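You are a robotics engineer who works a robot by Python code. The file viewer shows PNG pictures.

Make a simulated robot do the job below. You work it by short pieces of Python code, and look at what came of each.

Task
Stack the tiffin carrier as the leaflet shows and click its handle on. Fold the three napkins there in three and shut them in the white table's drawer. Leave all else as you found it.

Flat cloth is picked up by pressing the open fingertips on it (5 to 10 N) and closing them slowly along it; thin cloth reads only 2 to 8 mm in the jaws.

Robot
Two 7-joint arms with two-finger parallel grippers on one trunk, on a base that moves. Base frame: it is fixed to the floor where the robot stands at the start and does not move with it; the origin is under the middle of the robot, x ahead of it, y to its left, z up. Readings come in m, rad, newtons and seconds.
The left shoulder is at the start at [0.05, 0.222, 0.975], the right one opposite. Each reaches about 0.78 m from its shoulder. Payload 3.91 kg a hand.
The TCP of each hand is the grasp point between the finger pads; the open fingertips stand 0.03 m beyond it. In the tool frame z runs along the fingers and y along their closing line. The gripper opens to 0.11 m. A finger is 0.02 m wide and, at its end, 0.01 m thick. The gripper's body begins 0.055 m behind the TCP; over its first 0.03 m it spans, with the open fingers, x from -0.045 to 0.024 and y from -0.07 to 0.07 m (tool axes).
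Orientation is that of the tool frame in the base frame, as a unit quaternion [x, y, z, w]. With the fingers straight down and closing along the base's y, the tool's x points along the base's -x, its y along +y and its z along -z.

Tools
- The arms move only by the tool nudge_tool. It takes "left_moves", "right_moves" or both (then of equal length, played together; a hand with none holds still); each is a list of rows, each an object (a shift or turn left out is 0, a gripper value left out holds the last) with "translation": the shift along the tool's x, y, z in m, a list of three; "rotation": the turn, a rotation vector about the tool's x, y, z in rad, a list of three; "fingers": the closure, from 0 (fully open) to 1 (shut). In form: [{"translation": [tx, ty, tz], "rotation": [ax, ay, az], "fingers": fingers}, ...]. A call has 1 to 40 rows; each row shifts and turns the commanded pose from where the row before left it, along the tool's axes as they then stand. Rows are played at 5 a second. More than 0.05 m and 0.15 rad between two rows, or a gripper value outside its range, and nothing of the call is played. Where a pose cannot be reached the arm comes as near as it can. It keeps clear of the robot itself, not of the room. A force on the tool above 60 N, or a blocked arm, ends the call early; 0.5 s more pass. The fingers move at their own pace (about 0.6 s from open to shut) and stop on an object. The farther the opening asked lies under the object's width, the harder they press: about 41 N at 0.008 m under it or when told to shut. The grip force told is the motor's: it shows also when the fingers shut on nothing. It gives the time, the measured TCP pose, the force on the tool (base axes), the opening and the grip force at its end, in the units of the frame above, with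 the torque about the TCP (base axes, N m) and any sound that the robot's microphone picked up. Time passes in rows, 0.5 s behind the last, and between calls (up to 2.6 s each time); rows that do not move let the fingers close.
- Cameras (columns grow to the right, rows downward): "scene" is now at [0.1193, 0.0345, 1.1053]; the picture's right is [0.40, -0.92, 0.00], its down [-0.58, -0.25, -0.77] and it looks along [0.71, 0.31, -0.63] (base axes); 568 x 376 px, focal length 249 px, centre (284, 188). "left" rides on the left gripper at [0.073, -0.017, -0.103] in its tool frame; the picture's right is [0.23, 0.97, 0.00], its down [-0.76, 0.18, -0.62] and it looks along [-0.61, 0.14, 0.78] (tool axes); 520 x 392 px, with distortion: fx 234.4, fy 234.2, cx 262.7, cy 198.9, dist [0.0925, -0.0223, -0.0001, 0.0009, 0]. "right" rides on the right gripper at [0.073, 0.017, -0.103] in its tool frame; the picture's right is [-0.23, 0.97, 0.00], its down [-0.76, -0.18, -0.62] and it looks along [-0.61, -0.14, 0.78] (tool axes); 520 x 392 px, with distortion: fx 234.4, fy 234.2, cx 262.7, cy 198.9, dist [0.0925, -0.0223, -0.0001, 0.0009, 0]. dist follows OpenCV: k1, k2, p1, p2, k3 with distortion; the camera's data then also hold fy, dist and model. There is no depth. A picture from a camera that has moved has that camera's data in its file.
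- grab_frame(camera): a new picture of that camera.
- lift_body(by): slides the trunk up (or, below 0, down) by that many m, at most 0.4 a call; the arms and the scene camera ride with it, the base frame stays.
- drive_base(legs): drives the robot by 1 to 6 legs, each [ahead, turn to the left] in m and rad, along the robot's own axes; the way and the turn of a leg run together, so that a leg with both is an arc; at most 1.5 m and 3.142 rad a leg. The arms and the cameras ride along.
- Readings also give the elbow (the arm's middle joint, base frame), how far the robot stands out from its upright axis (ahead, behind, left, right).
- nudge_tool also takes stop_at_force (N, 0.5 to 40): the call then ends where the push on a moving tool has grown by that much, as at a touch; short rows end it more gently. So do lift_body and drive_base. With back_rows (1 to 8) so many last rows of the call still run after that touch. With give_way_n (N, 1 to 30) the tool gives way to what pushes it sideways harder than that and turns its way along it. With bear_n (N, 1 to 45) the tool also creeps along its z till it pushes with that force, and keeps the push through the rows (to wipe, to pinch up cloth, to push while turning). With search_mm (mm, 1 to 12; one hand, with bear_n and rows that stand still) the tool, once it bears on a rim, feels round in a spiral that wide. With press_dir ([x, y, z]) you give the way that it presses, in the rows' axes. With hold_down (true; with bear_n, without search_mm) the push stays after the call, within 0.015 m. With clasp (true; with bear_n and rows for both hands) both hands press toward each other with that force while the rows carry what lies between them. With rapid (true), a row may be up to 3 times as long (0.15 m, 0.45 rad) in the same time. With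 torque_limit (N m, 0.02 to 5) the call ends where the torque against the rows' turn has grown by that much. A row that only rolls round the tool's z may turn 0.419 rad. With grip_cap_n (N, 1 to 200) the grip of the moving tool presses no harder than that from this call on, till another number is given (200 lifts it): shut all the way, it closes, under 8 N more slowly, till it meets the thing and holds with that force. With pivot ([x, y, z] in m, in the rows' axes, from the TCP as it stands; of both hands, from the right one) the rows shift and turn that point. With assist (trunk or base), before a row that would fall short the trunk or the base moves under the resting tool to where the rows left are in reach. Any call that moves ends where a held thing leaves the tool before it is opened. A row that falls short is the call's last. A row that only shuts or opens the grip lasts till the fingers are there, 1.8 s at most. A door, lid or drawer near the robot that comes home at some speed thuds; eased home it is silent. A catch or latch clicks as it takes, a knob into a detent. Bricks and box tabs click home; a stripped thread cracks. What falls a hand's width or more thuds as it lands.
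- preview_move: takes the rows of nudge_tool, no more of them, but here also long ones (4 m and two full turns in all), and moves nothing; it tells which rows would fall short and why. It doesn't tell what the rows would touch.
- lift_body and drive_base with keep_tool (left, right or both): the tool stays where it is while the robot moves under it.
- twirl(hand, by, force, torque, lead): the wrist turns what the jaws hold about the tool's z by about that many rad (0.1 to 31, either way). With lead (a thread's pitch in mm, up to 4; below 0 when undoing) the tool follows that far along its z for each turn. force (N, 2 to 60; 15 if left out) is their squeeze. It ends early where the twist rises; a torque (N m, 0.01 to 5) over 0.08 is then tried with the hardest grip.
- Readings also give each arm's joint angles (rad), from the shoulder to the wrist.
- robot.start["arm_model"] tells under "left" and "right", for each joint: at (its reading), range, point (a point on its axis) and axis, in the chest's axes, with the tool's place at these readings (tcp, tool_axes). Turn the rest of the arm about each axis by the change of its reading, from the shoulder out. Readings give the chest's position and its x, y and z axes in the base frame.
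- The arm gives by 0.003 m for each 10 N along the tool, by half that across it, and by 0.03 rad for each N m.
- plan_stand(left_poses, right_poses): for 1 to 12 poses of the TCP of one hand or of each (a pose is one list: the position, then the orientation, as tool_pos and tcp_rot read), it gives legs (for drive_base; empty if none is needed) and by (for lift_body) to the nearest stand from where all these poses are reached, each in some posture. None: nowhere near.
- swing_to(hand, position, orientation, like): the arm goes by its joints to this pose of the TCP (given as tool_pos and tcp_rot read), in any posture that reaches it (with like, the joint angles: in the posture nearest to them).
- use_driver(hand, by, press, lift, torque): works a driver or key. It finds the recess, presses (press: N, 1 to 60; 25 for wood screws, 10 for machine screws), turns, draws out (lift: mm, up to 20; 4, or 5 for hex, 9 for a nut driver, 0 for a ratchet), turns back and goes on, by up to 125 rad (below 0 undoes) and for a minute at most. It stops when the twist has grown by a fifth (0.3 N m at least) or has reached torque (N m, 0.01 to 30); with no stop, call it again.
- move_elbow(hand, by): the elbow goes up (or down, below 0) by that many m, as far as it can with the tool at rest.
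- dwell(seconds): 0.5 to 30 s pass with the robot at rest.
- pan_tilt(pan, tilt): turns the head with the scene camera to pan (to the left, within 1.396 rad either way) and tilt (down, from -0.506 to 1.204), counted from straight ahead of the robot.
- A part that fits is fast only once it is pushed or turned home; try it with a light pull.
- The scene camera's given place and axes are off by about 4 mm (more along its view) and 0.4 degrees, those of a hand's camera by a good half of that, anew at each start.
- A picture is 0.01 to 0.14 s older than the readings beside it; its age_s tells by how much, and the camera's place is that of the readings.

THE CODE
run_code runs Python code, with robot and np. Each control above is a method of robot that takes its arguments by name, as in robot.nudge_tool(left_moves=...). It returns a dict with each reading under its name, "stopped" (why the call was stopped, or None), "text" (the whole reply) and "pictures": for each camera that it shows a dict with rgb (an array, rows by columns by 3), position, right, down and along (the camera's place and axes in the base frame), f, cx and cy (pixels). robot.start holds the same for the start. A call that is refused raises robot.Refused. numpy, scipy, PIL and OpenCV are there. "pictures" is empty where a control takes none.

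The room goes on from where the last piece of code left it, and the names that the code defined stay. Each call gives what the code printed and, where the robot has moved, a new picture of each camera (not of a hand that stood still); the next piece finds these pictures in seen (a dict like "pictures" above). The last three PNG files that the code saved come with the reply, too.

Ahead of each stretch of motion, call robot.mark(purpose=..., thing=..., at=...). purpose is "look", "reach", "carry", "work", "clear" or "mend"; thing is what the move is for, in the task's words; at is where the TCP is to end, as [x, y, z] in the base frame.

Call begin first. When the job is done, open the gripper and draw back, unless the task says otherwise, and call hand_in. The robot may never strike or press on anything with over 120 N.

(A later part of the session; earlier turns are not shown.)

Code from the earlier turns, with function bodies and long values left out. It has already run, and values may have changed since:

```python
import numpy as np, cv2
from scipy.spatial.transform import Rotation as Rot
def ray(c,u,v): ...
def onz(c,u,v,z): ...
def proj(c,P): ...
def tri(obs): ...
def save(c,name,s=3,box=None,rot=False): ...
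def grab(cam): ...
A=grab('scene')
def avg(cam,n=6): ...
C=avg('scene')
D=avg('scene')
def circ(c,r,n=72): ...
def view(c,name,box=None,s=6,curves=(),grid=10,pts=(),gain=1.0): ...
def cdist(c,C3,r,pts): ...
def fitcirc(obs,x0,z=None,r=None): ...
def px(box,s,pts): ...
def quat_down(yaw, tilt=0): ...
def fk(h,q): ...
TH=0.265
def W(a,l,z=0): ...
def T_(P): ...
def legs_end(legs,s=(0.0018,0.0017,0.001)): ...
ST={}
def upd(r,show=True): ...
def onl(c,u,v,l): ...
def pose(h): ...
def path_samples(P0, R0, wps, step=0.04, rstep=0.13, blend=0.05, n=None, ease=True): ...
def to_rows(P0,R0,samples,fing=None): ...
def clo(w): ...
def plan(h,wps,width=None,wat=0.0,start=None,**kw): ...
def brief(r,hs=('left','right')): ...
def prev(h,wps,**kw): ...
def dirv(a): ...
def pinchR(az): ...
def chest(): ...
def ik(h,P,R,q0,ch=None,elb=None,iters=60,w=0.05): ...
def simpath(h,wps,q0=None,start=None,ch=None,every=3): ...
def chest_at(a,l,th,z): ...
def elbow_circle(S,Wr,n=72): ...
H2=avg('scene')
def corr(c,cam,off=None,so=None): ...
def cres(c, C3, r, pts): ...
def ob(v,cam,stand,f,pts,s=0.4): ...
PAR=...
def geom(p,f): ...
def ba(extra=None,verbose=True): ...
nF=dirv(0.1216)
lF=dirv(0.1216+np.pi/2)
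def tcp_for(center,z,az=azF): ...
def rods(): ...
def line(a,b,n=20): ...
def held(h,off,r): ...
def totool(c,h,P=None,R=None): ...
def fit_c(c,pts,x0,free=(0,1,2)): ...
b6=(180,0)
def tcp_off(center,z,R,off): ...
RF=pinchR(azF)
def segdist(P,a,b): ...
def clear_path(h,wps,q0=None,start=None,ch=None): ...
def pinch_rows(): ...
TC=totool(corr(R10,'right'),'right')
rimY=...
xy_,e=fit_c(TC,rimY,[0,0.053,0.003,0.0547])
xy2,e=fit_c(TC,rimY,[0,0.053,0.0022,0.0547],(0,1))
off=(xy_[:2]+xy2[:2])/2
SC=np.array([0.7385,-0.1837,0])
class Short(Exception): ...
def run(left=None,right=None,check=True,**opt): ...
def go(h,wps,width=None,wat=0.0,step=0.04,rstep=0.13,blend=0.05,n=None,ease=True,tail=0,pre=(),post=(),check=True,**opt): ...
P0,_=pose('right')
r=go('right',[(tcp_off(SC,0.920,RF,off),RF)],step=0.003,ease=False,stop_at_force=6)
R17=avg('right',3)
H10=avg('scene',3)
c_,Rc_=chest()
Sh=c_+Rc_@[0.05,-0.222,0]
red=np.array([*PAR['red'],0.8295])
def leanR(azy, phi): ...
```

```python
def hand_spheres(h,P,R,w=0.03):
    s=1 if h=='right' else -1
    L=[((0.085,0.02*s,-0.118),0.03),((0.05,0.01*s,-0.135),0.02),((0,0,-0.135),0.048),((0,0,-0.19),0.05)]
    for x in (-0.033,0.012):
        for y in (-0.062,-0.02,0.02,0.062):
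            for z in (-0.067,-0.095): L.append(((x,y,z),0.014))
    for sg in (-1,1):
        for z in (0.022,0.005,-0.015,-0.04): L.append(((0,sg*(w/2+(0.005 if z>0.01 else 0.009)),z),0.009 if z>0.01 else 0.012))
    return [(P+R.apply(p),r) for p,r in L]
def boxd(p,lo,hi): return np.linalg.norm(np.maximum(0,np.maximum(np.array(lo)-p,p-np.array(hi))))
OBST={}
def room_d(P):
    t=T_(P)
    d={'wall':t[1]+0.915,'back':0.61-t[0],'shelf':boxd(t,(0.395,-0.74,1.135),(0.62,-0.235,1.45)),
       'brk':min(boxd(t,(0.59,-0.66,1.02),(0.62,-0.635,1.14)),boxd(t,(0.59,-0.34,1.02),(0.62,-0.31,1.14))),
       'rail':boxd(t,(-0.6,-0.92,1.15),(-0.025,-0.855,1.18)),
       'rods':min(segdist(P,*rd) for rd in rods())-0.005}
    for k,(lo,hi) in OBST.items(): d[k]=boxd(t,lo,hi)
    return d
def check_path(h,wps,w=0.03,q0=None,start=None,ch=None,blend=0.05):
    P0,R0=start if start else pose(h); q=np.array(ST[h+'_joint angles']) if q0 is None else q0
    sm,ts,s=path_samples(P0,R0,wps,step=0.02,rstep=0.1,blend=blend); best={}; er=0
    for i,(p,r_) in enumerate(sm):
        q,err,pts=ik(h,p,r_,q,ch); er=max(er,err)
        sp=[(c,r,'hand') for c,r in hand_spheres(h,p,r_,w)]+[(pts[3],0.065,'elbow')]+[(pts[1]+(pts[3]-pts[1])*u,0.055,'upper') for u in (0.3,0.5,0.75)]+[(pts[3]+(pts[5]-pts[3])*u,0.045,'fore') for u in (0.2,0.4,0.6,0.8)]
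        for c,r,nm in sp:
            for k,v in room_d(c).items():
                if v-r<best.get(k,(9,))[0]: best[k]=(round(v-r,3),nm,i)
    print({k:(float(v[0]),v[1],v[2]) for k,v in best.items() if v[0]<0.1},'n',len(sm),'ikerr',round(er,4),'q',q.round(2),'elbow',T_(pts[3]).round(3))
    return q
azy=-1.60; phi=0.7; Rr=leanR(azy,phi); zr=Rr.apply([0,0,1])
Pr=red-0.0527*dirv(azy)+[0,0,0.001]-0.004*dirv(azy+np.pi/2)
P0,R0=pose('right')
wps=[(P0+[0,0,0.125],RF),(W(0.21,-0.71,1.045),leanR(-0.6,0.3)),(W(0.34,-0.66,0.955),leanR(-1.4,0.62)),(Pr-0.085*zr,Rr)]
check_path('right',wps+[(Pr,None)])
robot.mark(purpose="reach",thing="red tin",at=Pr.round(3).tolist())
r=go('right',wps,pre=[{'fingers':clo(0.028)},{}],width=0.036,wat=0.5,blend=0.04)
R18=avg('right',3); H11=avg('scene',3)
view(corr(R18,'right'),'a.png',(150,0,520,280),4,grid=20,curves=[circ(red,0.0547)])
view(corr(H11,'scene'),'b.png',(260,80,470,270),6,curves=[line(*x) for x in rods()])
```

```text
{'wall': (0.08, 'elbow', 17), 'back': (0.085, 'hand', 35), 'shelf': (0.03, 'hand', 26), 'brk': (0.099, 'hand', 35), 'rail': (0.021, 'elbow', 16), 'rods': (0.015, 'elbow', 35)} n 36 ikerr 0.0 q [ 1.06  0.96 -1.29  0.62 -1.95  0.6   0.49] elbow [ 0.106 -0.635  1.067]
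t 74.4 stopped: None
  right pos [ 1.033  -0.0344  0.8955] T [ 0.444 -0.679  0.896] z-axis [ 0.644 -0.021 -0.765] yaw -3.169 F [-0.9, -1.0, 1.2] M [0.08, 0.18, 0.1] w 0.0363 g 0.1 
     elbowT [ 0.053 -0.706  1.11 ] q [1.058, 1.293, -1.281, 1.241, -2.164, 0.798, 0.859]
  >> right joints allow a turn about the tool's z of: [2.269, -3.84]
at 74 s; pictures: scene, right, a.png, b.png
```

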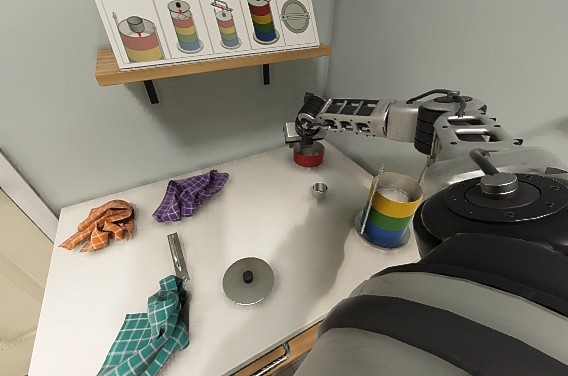

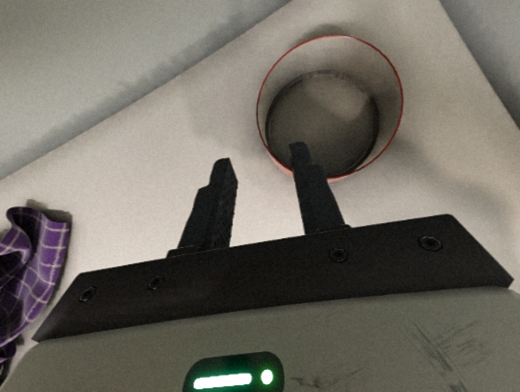

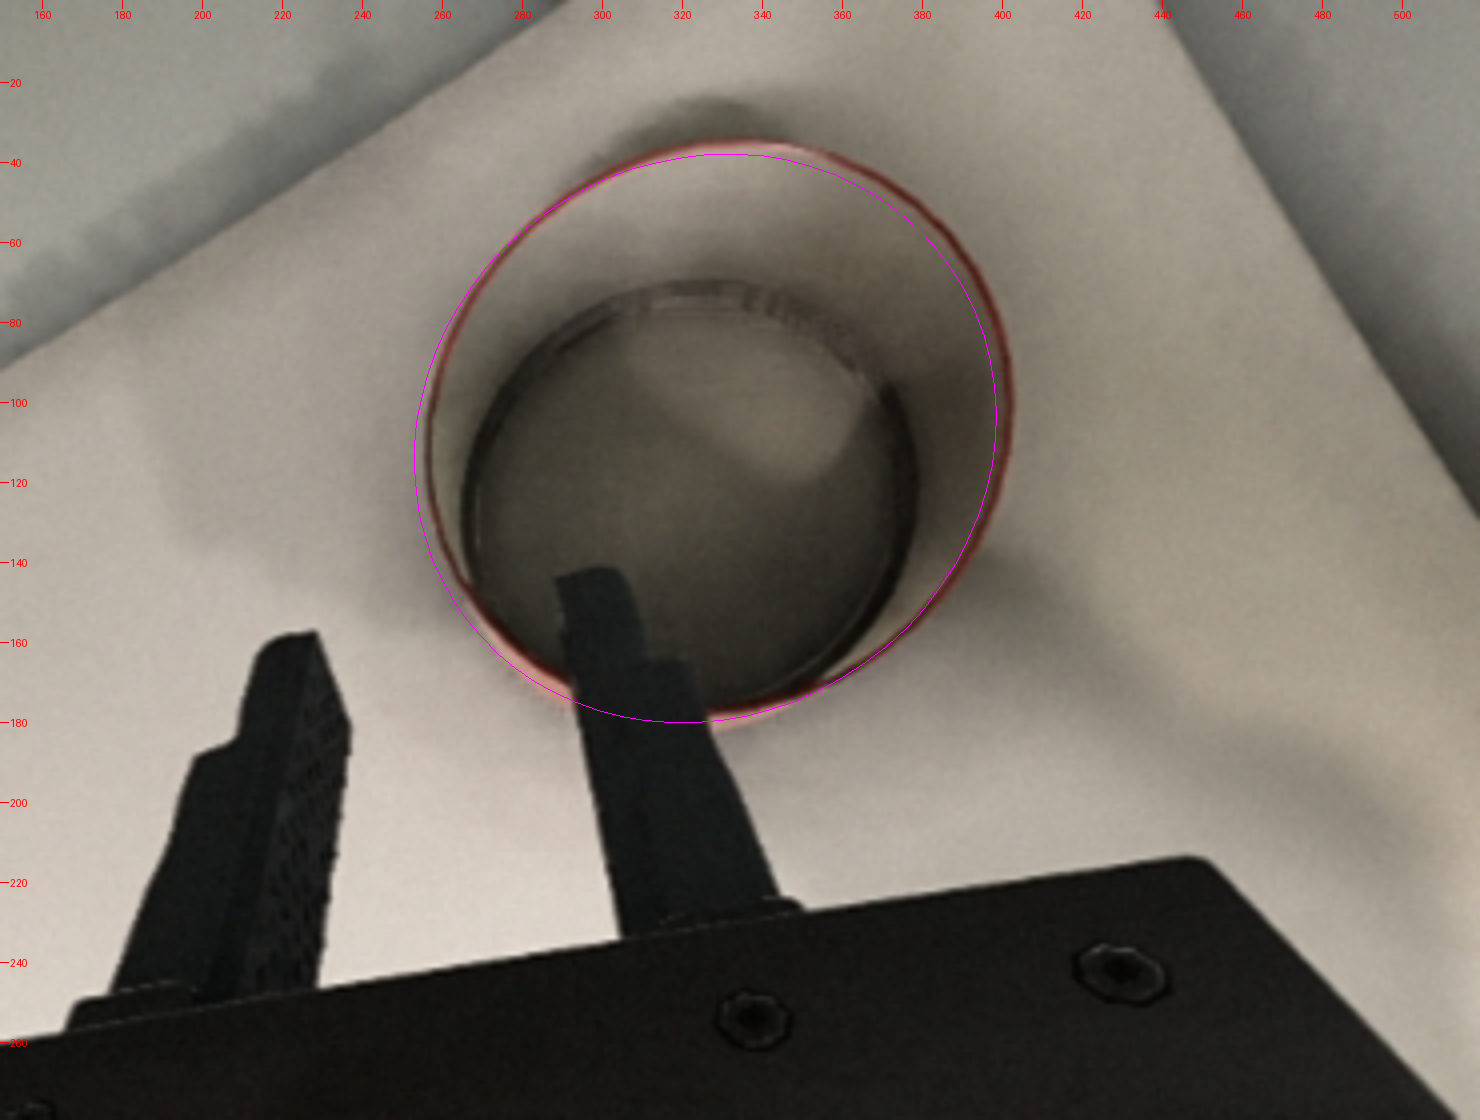

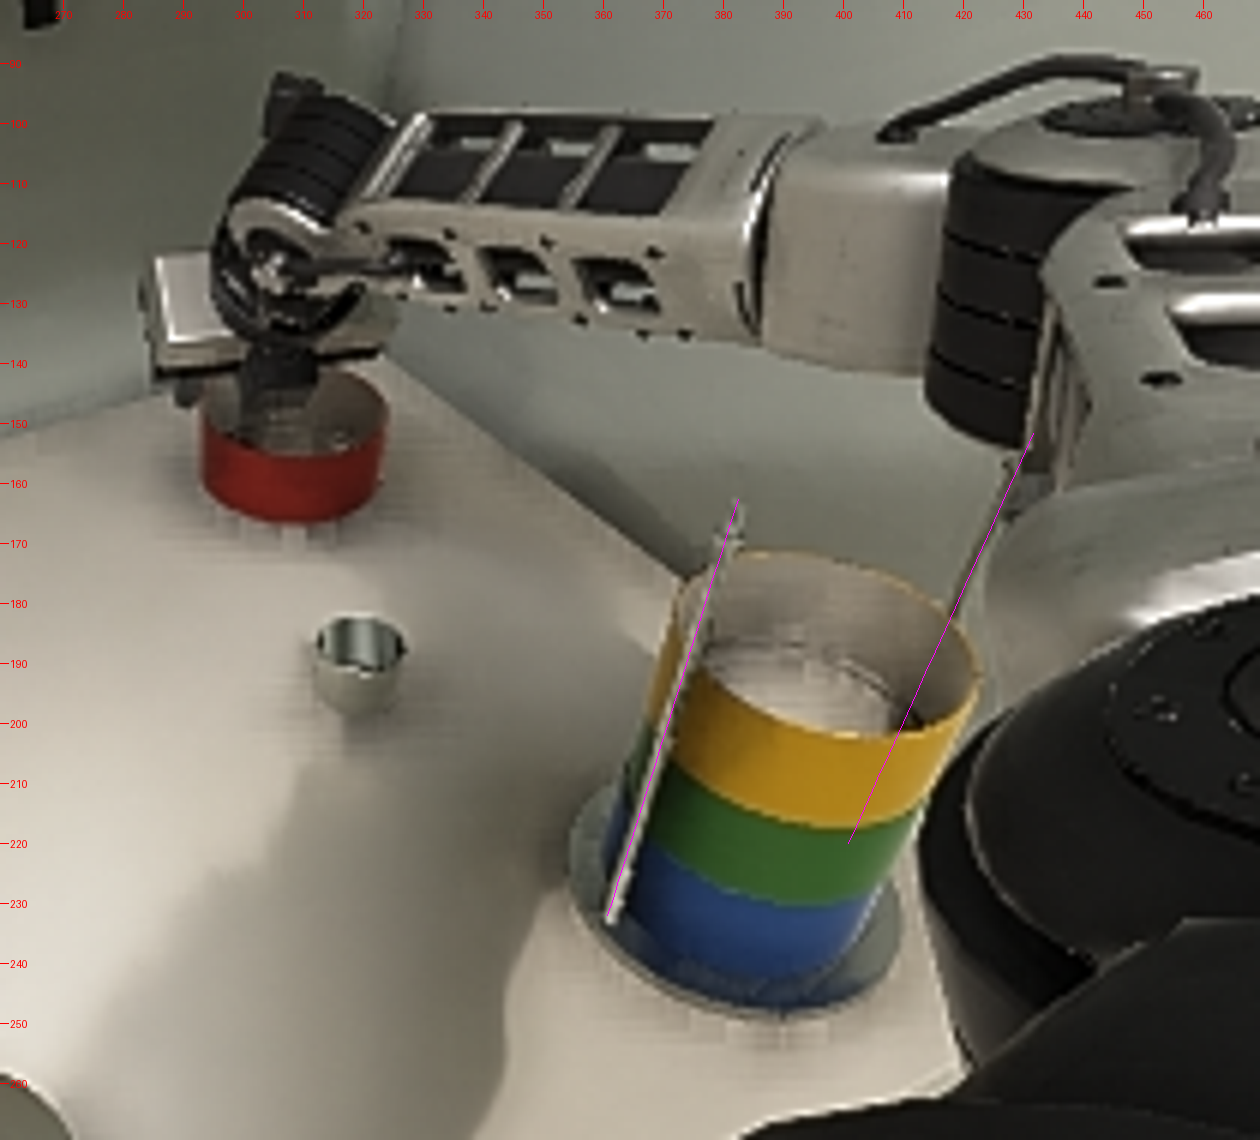

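```python
b18=(150,0)
rimR=px(b18,4,[(425,460),(460,300),(570,192),(740,138),(900,188),(995,300),(1014,410),(975,560),(880,660),(760,713),(530,672),(460,590)])
xr,e=fit_c(corr(R18,'right'),rimR,[*red,0.0547]); print(xr,e)
xr2,e=fit_c(corr(R18,'right'),rimR,[*red,0.0547],(0,1)); print(xr2,e)
red=np.array([*xr2[:2],0.8295])
Pr=red-0.0517*dirv(azy)+[0,0,0.001]-0.007*dirv(azy+np.pi/2)
r=brief(robot.move_elbow(hand='right',by=0.05),('right',))
check_path('right',[(Pr,Rr)])
r=go('right',[(Pr,Rr)],step=0.025)
R19=avg('right',3)
r=run(right=[{'fingers':0.8}]+pinch_rows())
R20=avg('right',3)
view(corr(R20,'right'),'a.png',(180,0,520,280),4.5,grid=20,curves=[circ(red,0.0547)],gain=1.4)
```

```text
[ 1.08989175 -0.08914299  0.83256078  0.0547    ] [-0.9  0.9 -0.3  0.4 -0.3  0.1 -0.6  0.4 -0.  -0.   0.7 -0.4]
[ 1.09098085 -0.09002197  0.8295      0.0547    ] [0.5 2.2 1.  1.6 0.7 1.1 0.4 1.4 1.  1.1 2.  1. ]
t 76.2 stopped: None
  right pos [ 1.0333 -0.0337  0.8959] T [ 0.444 -0.679  0.896] z-axis [ 0.646 -0.019 -0.763] yaw -3.171 F [-0.5, -0.7, 0.8] M [0.18, 0.1, 0.16] w 0.0363 g 0.0 
     elbowT [ 0.069 -0.697  1.158] q [1.733, 1.258, -2.206, 1.241, -2.0, 0.623, 1.012]
{'back': (0.088, 'hand', 5), 'shelf': (0.069, 'hand', 0), 'rods': (0.047, 'elbow', 5)} n 6 ikerr 0.0 q [ 1.36  0.96 -2.09  0.65 -1.45  0.42  0.55] elbow [ 0.12  -0.631  1.105]
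t 77.6 stopped: None
  right pos [ 1.0851 -0.0389  0.83  ] T [ 0.493 -0.697  0.83 ] z-axis [ 0.644 -0.019 -0.765] yaw -3.171 F [-0.3, -1.0, 0.2] M [0.07, 0.28, 0.32] w 0.0363 g 0.0 
     elbowT [ 0.119 -0.632  1.104] q [1.353, 0.965, -2.066, 0.651, -1.471, 0.421, 0.555]
  >> right joints allow a turn about the tool's z of: [2.443, -3.491]
t 79.6 stopped: None
  right pos [ 1.0848 -0.0392  0.8298] T [ 0.492 -0.697  0.83 ] z-axis [ 0.642 -0.017 -0.766] yaw -3.171 F [-1.0, -1.8, 1.6] M [0.21, 0.32, 0.34] w 0.0059 g 23.9 
     elbowT [ 0.119 -0.632  1.103] q [1.351, 0.967, -2.061, 0.651, -1.466, 0.422, 0.548]
  >> right joints allow a turn about the tool's z of: [2.443, -3.491]
at 80 s; pictures: scene, right, a.png
```

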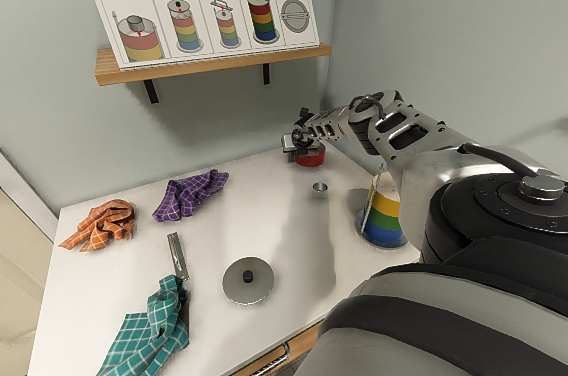

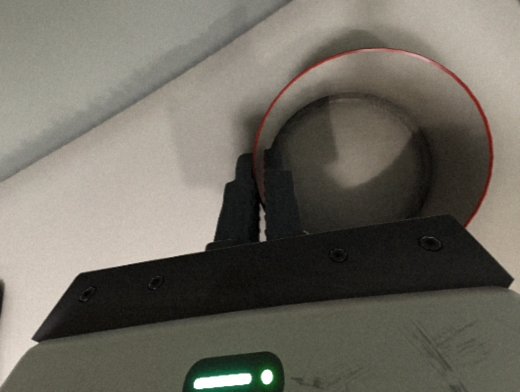

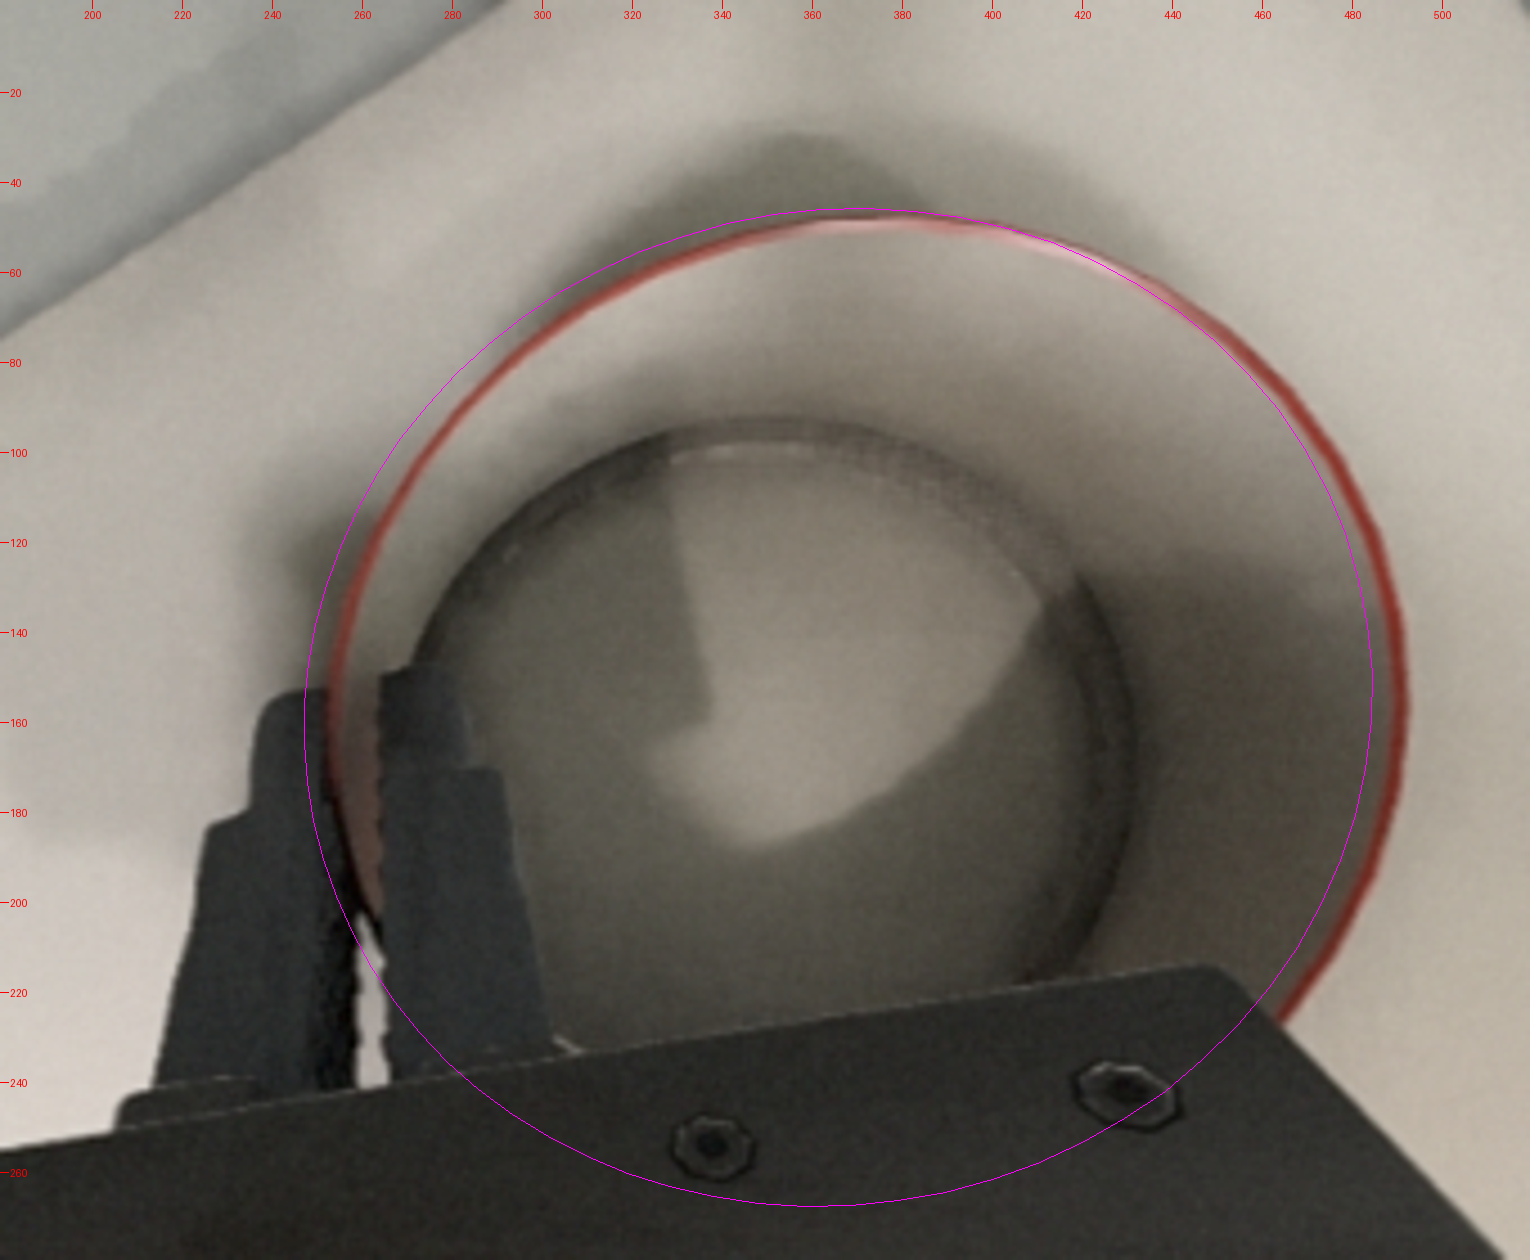

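```python
P0,R0=pose('right')
azp=-0.65; Rp=leanR(azp,phi)
cT=R0.inv().apply(np.array([1.0898,-0.0915,0.8305])-P0); print(cT)
Pp=np.array([SC[0],SC[1],0.9685])-Rp.apply(cT); print(Pp,T_(Pp))
wps=[(P0+[-0.012,0,0.035],Rr),(W(0.35,-0.68,0.95),None),(W(0.24,-0.69,1.07),leanR(-1.2,phi)),(Pp+[0,0,0.115],Rp),(Pp+[0,0,0.095],Rp)]
check_path('right',wps+[(Pp,None)],w=0.006,blend=0.03)
check_path('right',[(Pp,Rp)],start=(Pp+[0,0,0.02],Rp),w=0.028,q0=check_path('right',wps,blend=0.03))
```

```text
[0.0055116  0.05213124 0.00356882]
[ 0.69305662 -0.15733705  0.96767892] [ 0.08329704 -0.70889922  0.96767892]
{'wall': (0.081, 'hand', 26), 'back': (0.096, 'hand', 0), 'shelf': (0.037, 'hand', 8), 'rail': (0.022, 'hand', 28), 'rods': (0.023, 'hand', 32)} n 33 ikerr 0.0481 q [ 1.8   2.55 -1.71  2.08 -1.22  1.18 -0.91] elbow [-0.279 -0.728  1.097]
{'wall': (0.081, 'hand', 26), 'back': (0.092, 'hand', 0), 'shelf': (0.037, 'hand', 8), 'rail': (0.028, 'hand', 27), 'rods': (0.046, 'hand', 27)} n 28 ikerr 0.0 q [ 2.19  2.48 -1.41  2.07 -1.3   1.73 -0.61] elbow [-0.231 -0.726  1.027]
{'wall': (0.081, 'hand', 0), 'rail': (0.027, 'hand', 0), 'rods': (0.023, 'hand', 1)} n 2 ikerr 0.0495 q [ 1.82  2.55 -1.71  2.08 -1.23  1.2  -0.9 ] elbow [-0.278 -0.727  1.092]
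at 80 s; pictures: none, as the robot has not moved
```

```python
for azp in (-0.65,-0.8,-0.9):
    Rp=leanR(azp,phi); Pp=np.array([SC[0],SC[1],0.9685])-Rp.apply(cT)
    wps=[(P0+[-0.012,0,0.035],Rr),(W(0.35,-0.68,0.95),None),(W(0.24,-0.69,1.07),leanR(-1.2,phi)),(Pp+[0,0,0.115],Rp),(Pp+[0,0,0.095],Rp)]
    print(azp); prev('right',wps+[(Pp+[0,0,-0.005],None)],blend=0.03); check_path('right',wps+[(Pp,None)],w=0.028,blend=0.03)
```

```text
-0.65
18 every row is in reach
{'wall': (0.081, 'hand', 26), 'back': (0.093, 'hand', 0), 'shelf': (0.037, 'hand', 8), 'rail': (0.022, 'hand', 28), 'rods': (0.023, 'hand', 32)} n 33 ikerr 0.0481 q [ 1.8   2.55 -1.71  2.08 -1.22  1.18 -0.91] elbow [-0.279 -0.728  1.097]
-0.8
17 every row is in reach
{'wall': (0.082, 'elbow', 15), 'back': (0.093, 'hand', 0), 'shelf': (0.037, 'hand', 8), 'rail': (0.03, 'elbow', 12), 'rods': (0.021, 'hand', 29)} n 33 ikerr 0.0613 q [ 1.61  2.55 -1.72  2.16 -1.21  0.93 -0.76] elbow [-0.285 -0.73   1.14 ]
-0.9
17 every row is in reach
{'wall': (0.082, 'elbow', 14), 'back': (0.093, 'hand', 0), 'shelf': (0.037, 'hand', 8), 'rail': (0.03, 'elbow', 11), 'rods': (0.016, 'hand', 28)} n 32 ikerr 0.0639 q [ 1.51  2.55 -1.72  2.21 -1.24  0.79 -0.63] elbow [-0.285 -0.73   1.163]
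at 80 s; pictures: scene
```

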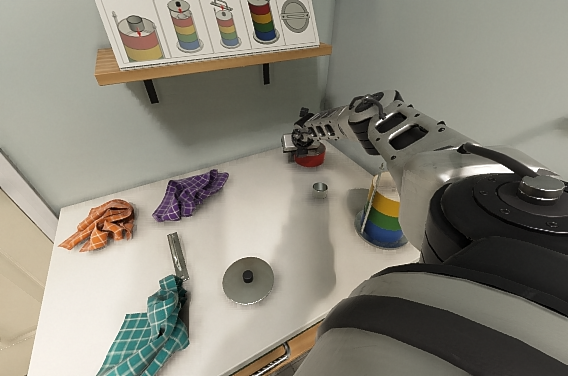

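```python
azp=-0.75; Rp=leanR(azp,phi); Pp=np.array([SC[0],SC[1],0.9685])-Rp.apply(cT)
wps=[(P0+[-0.012,0,0.035],Rr),(W(0.35,-0.68,0.95),None),(W(0.24,-0.69,1.075),leanR(-1.2,phi)),(Pp+[0,0,0.118],Rp),(Pp+[0,0,0.098],Rp)]
robot.mark(purpose="carry",thing="red tin",at=Pp.round(3).tolist())
r=go('right',wps,blend=0.03,step=0.032)
R21=avg('right',4); H12=avg('scene',3)
view(corr(R21,'right'),'a.png',(180,0,520,280),4.5,grid=20,curves=[circ([SC[0],SC[1],0.9685+0.098],0.0547),circ([SC[0],SC[1],0.9235],0.0547)]+[line(*x) for x in rods()],gain=1.2)
view(corr(H12,'scene'),'b.png',(330,90,480,270),6,curves=[circ([SC[0],SC[1],0.9685+0.098],0.0547)])
```

```text
t 83.6 stopped: None
  right pos [ 0.6954 -0.1505  1.0654] T [ 0.087 -0.703  1.065] z-axis [ 0.445  0.47  -0.763] yaw -2.324 F [-0.9, -1.8, -1.2] M [0.21, 0.09, 0.25] w 0.0059 g 24.1 
     elbowT [-0.246 -0.725  1.039] q [2.112, 2.506, -1.396, 2.135, -1.311, 1.616, -0.504]
  >> right joints allow a turn about the tool's z of: [3.491, -2.443]
at 84 s; pictures: scene, right, a.png, b.png
```

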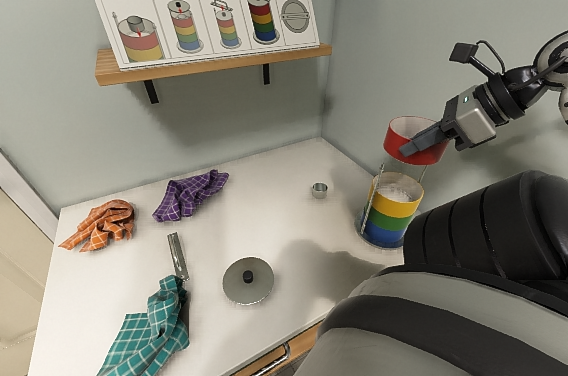

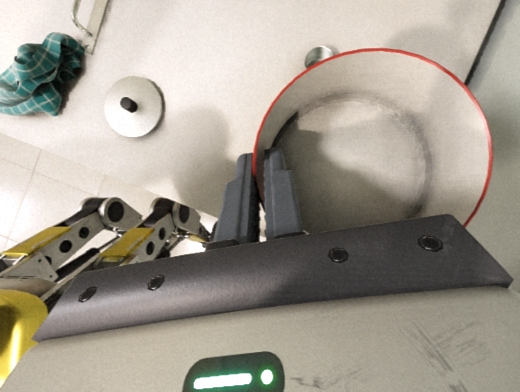

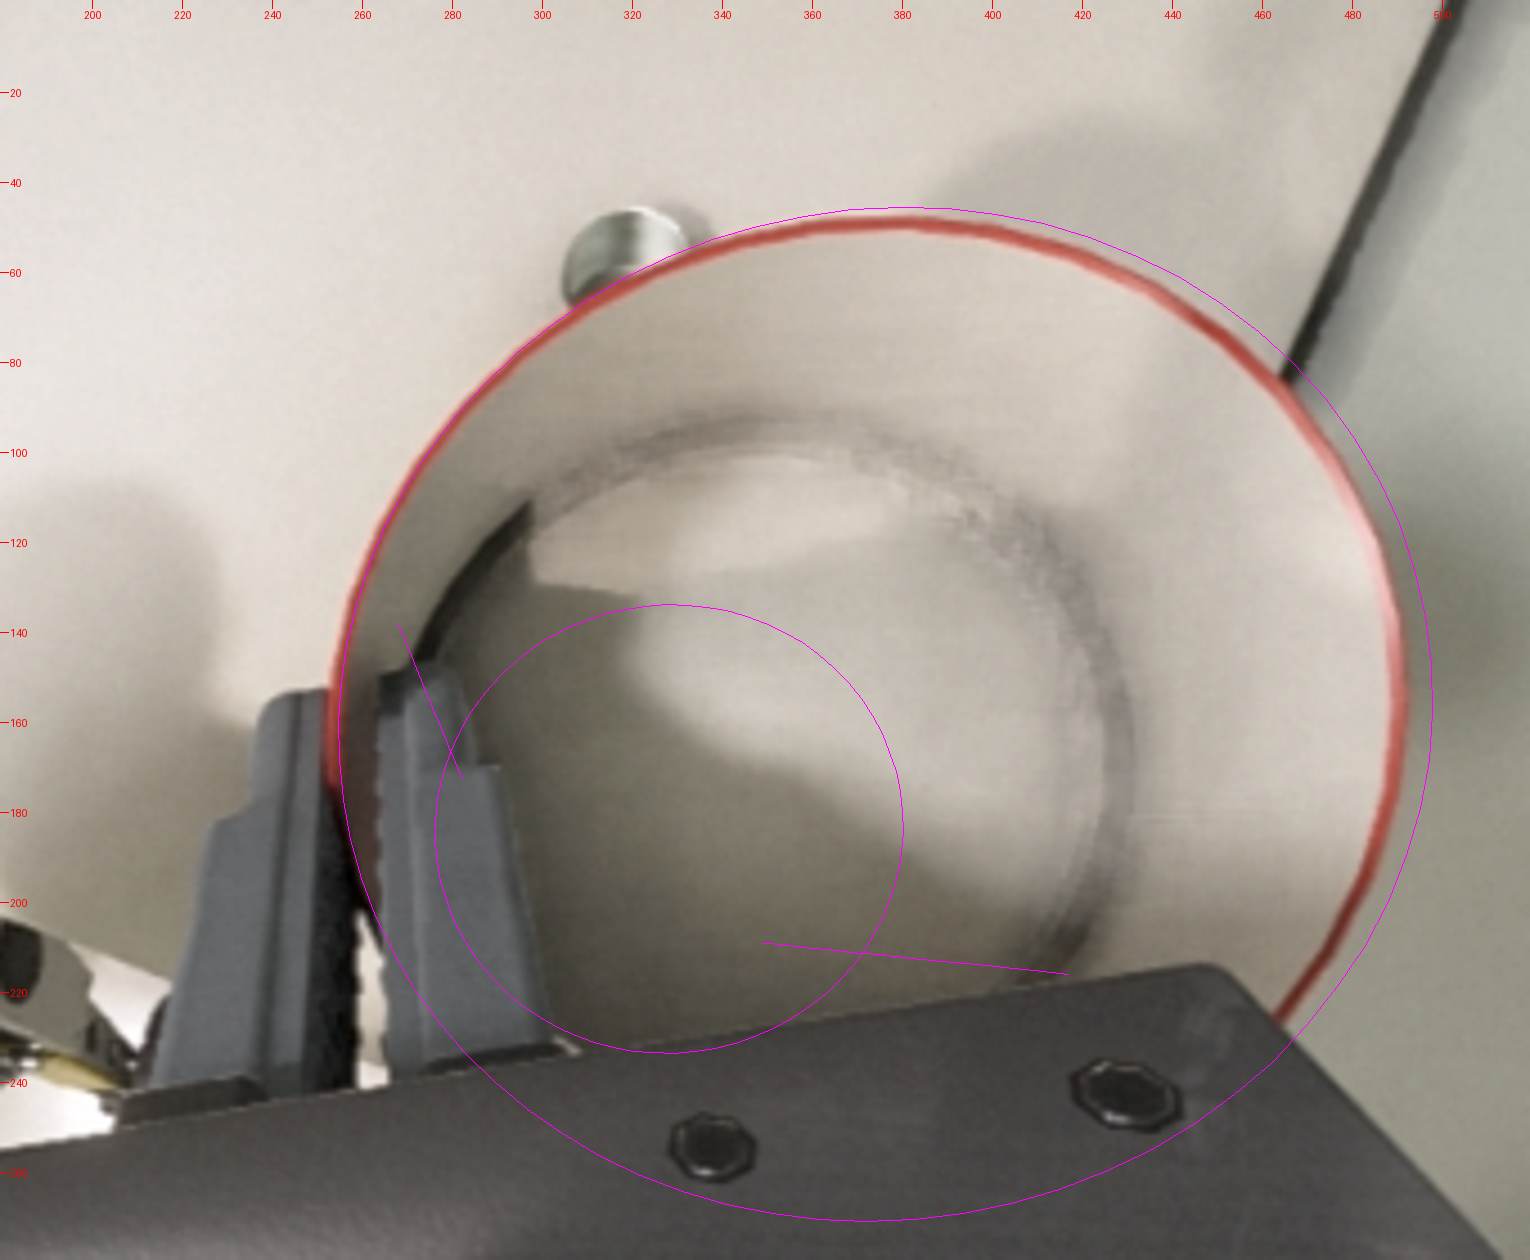

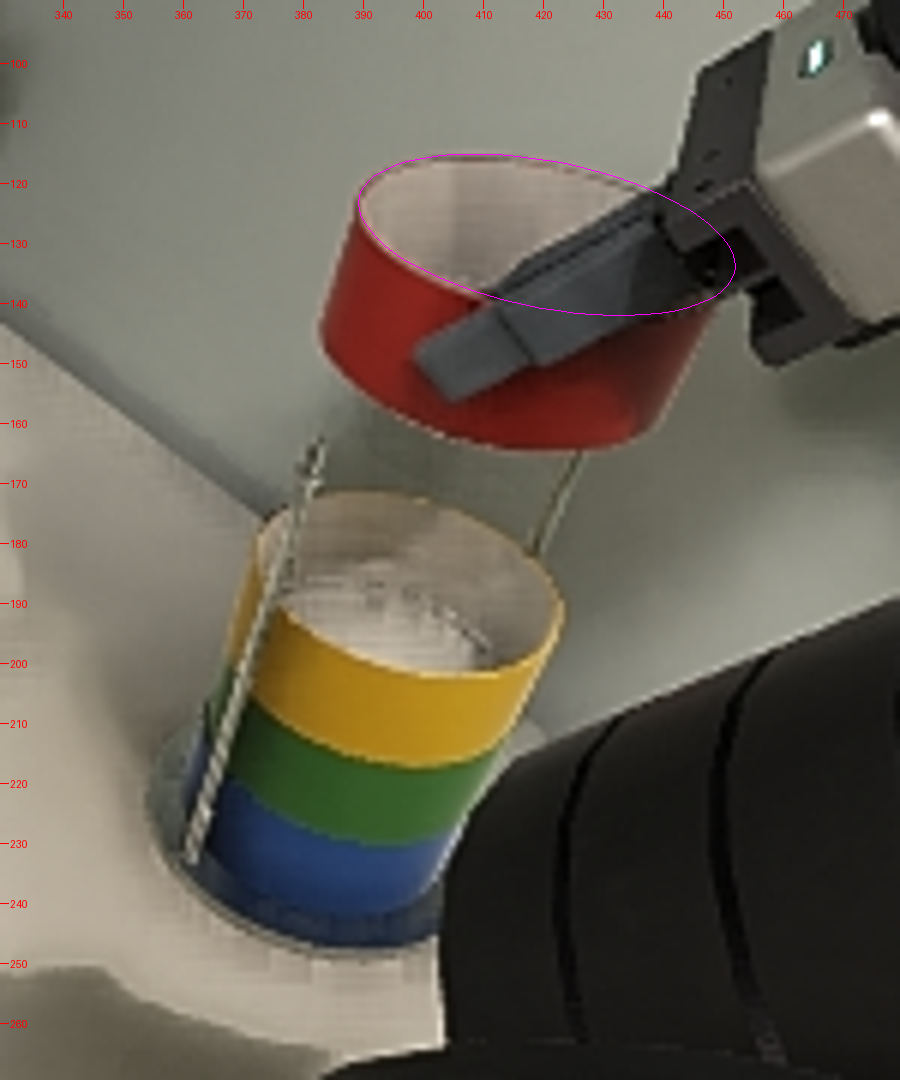

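```python
rimR2=px(b6,4.5,[(324,730),(347,590),(450,410),(575,305),(720,243),(890,214),(1060,246),(1225,330),(1345,465),(1408,710),(1372,875),(1285,1020)])
c21=corr(R21,'right')
x21,e=fit_c(c21,rimR2,[SC[0],SC[1],1.0665,0.0547]); print(x21,e)
P0,R0=pose('right'); cT=R0.inv().apply(x21[:3]-P0); print(cT)
Pp=np.array([SC[0],SC[1],0])-Rp.apply(cT); Pp[2]=0.9686; print(Pp)
r=go('right',[(Pp+[0,0,0.08],Rp),(Pp+[0,0,0.014],Rp)],step=0.02,blend=0.01)
r=go('right',[(Pp+[0,0,-0.006],Rp)],step=0.003,ease=False,stop_at_force=6)
R22=avg('right',4); H13=avg('scene',3)
view(corr(H13,'scene'),'b.png',(330,110,480,270),7)
view(corr(R22,'right'),'a.png',(180,0,520,280),3,grid=20)
```

```text
[ 0.73731067 -0.18241925  1.06586518  0.0547    ] [ 0.2  0.3  0.2 -0.1 -0.8  0.3 -0.7  0.2  0.7  0.4 -0.4 -0.4]
[0.00423558 0.05240908 0.00330257]
[ 0.69649442 -0.15190301  0.9686    ]
Traceback (most recent call last):
  File "code42", line 7, in <module>
    r=go('right',[(Pp+[0,0,0.08],Rp),(Pp+[0,0,0.014],Rp)],step=0.02,blend=0.01)
  File "code35", line 17, in go
    return run(**{h:rows},check=check,**opt)
  File "code35", line 9, in run
    if 'every row is in reach' not in p['text']: raise Short('PREVIEW: '+p['text'])
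                                                 ^^^^^^^^^^^^^^^^^^^^^^^^^^^^^^^^^^
Short: PREVIEW: right hand would fall short: row 4, 5, 6 (row 4: joint 2, 6 at its end (1 is at the shoulder); short by 0.016 m and 0.0 rad; another posture of the arm reaches the last pose; with assist the robot looks for a place from which the rows are in reach)
at 84 s; pictures: scene
```

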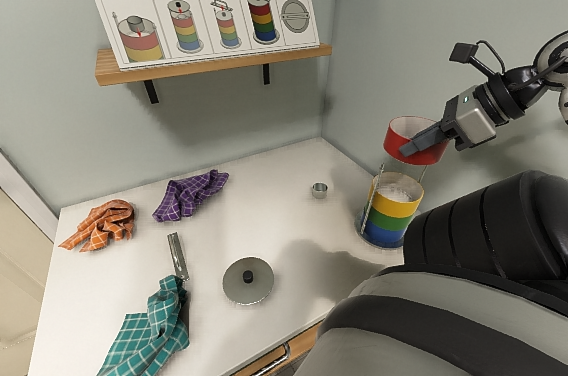

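```python
r=brief(robot.drive_base(legs=[[0,-0.15]],keep_tool='right'),('right',))
print(T_(ST['chest position']),ST['robot x, y, heading'][2]-TH)
r=go('right',[(Pp+[0,0,0.08],Rp),(Pp+[0,0,0.014],Rp)],step=0.02,blend=0.01)
r=go('right',[(Pp+[0,0,-0.006],Rp)],step=0.003,ease=False,stop_at_force=6)
R22=avg('right',4); H13=avg('scene',3)
view(corr(H13,'scene'),'b.png',(290,110,440,270),7)
view(corr(R22,'right'),'a.png',(180,0,520,280),3,grid=20)
```

```text
t 85.9 stopped: None
  right pos [ 0.696  -0.1507  1.0654] T [ 0.088 -0.703  1.065] z-axis [ 0.442  0.465 -0.767] yaw -2.328 F [-1.3, -0.4, -2.3] M [0.14, -0.02, 0.21] w 0.0059 g 23.8 
     elbowT [-0.263 -0.756  1.061] q [2.103, 2.29, -1.539, 2.143, -1.323, 1.496, -0.429]
[-0.25596317 -0.28532071  1.1527    ] 0.21399999999999997
t 87.5 stopped: None
  right pos [ 0.6967 -0.1516  0.982 ] T [ 0.088 -0.704  0.982] z-axis [ 0.436  0.471 -0.767] yaw -2.319 F [-2.2, -1.2, -2.4] M [0.35, -0.06, 0.08] w 0.0059 g 23.5 
     elbowT [-0.288 -0.736  1.04 ] q [2.117, 2.416, -1.81, 2.15, -1.452, 1.318, -0.59]
  >> right joints allow a turn about the tool's z of: [3.665, -2.269]
t 89.5 stopped: stopped in row 7 (right hand): the force on the tool changed by as much as was asked; the commanded pose now lies on the row's line, as far along as the tool got
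  right pos [ 0.6963 -0.1519  0.9686] T [ 0.088 -0.705  0.969] z-axis [ 0.439  0.466 -0.768] yaw -2.321 F [-0.9, -1.9, -0.9] M [0.27, 0.11, 0.19] w 0.0059 g 23.9 
     elbowT [-0.292 -0.734  1.039] q [2.108, 2.431, -1.85, 2.149, -1.475, 1.279, -0.614]
  >> right joints allow a turn about the tool's z of: [3.665, -2.269] | stopped in row 7 (right hand): the force on the tool changed by as much as was asked; the commanded pose now lies on the row's line, as far along as the tool got
at 89 s; pictures: scene, right, left, b.png, a.png
```

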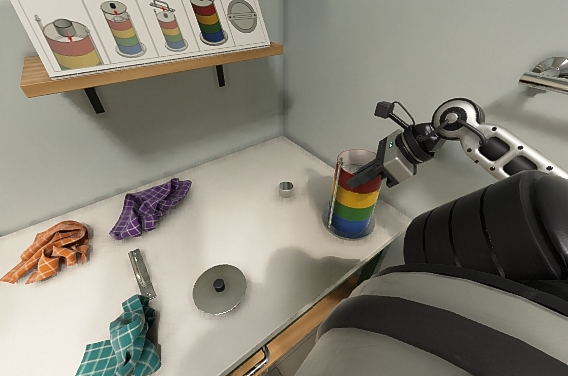

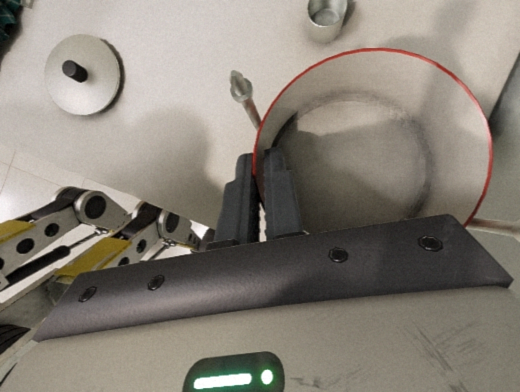

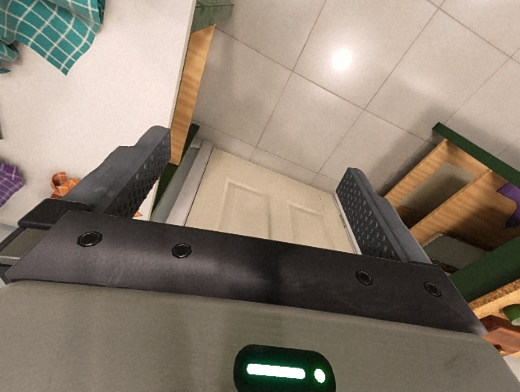

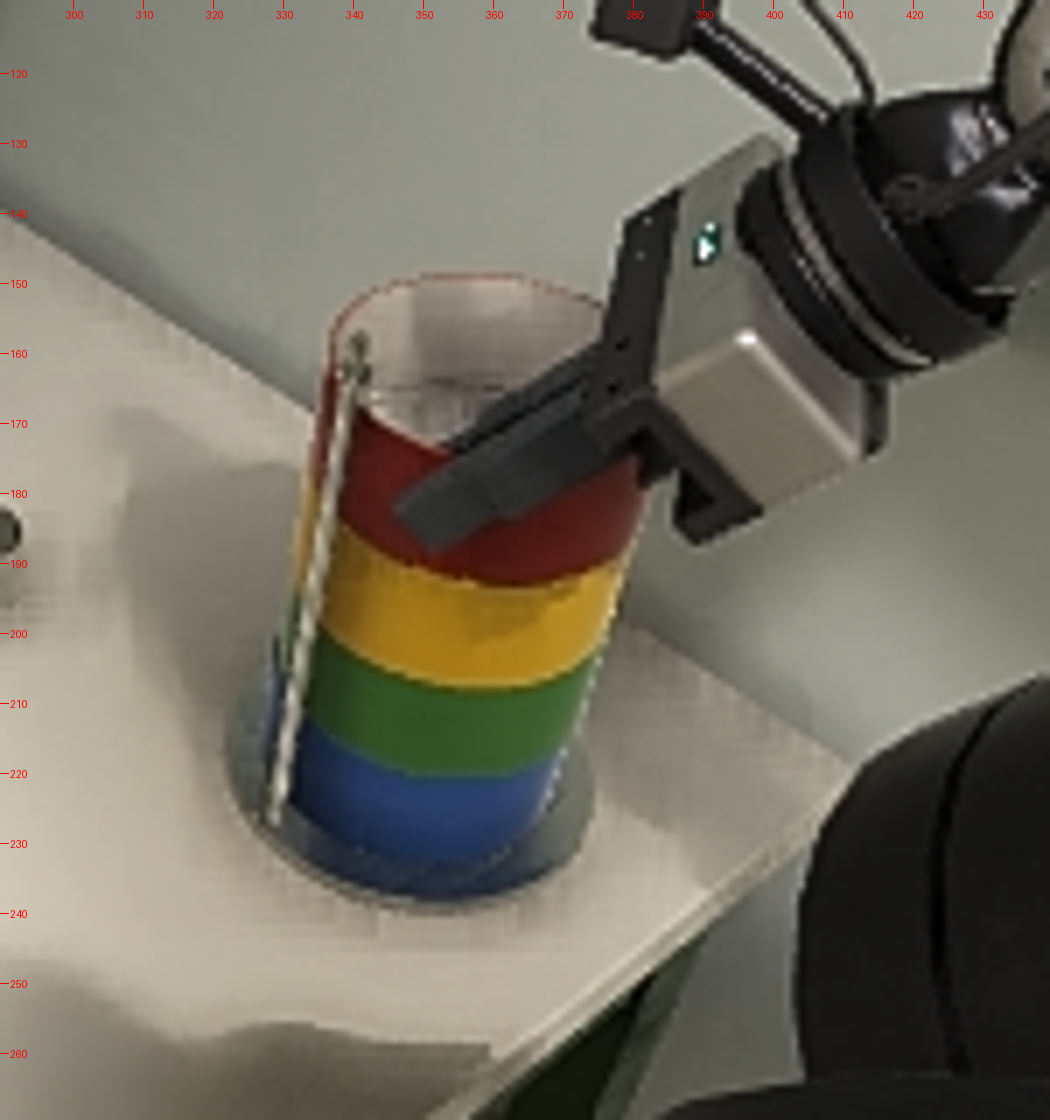

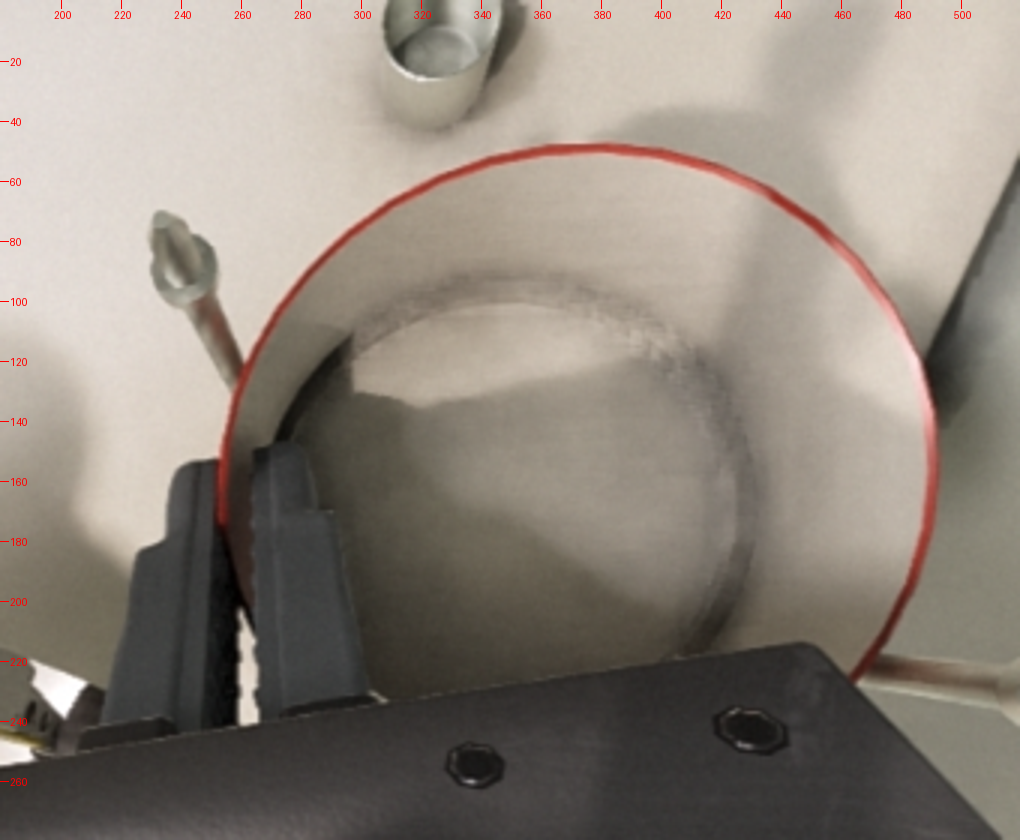

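```python
H13=avg('scene',8)
view(H13,'a.png',(10,0,280,90),6.2,grid=0)
```

```text
at 89 s; pictures: a.png
```

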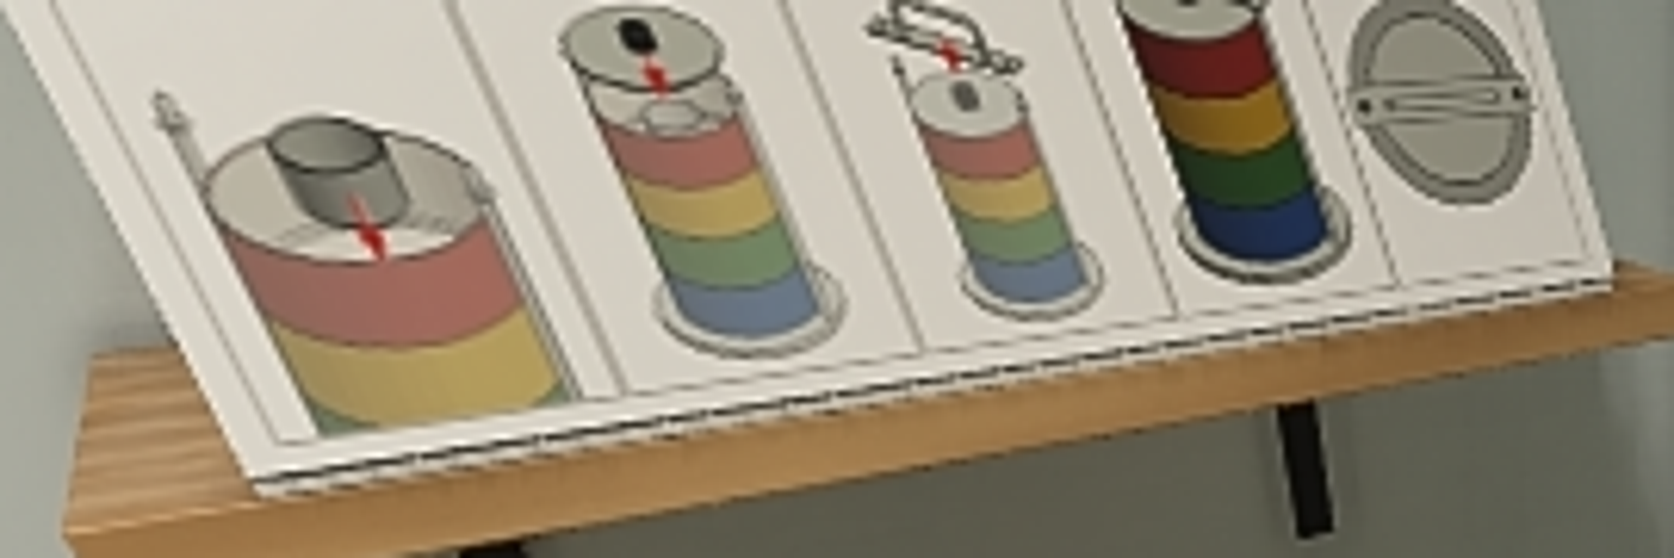

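```python
P0,R0=pose('right'); zt_=R0.apply([0,0,1])
robot.mark(purpose="clear",thing="red tin",at=W(0.13,-0.69,1.07).round(3).tolist())
wps=[(P0-0.012*zt_+[0,0,0.03],Rp),(P0-0.012*zt_+[0,0,0.07],Rp),(W(0.15,-0.69,1.075),RF)]
check_path('right',wps,w=0.03,blend=0.02)
r=go('right',wps,pre=[{'fingers':clo(0.03)},{}],width=0.07,wat=0.6,blend=0.02,step=0.035)
r=brief(robot.move_elbow(hand='right',by=0.10),('right',))
R23=avg('right',4)
cup=np.array(PAR['cup'][:3])
view(corr(R23,'right'),'a.png',(150,0,520,280),4,grid=20,curves=[circ([SC[0],SC[1],0.9685],0.0547),circ(cup,0.0215)]+[line(*x) for x in rods()])
```

```text
{'wall': (0.061, 'elbow', 13), 'rail': (0.002, 'elbow', 14), 'rods': (0.023, 'hand', 0)} n 18 ikerr 0.0 q [ 1.93  1.64 -1.53  1.85 -1.48  1.96 -1.16] elbow [-0.099 -0.784  1.153]
t 92.7 stopped: stopped in row 13 (right hand): the arm was blocked (forearm on something outside); the commanded pose is now the measured one
  right pos [ 0.7317 -0.1351  1.067 ] T [ 0.126 -0.698  1.067] z-axis [ 0.096  0.23  -0.969] yaw -1.621 F [-1.0, -0.6, -0.7] M [0.22, 0.07, 0.07] w 0.0698 g 0.1 
     elbowT [-0.158 -0.789  1.128] q [1.955, 1.857, -1.515, 1.922, -1.374, 1.799, -0.932]
  >> right joints allow a turn about the tool's z of: [3.84, -2.094] | the right forearm leant on something, up to 22 N | stops so far: 1 | stopped in row 13 (right hand): the arm was blocked (forearm on something outside); the commanded pose is now the measured one
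Traceback (most recent call last):
  File "code45", line 6, in <module>
    r=go('right',wps,pre=[{'fingers':clo(0.03)},{}],width=0.07,wat=0.6,blend=0.02,step=0.035)
  File "code35", line 17, in go
    return run(**{h:rows},check=check,**opt)
  File "code35", line 12, in run
    if r['stopped'] and 'stop_at_force' not in opt and 'torque_limit' not in opt: raise Short('stopped: '+r['stopped'])
                                                                                  ^^^^^^^^^^^^^^^^^^^^^^^^^^^^^^^^^^^^^
Short: stopped: stopped in row 13 (right hand): the arm was blocked (forearm on something outside); the commanded pose is now the measured one
at 93 s; pictures: scene, right
```

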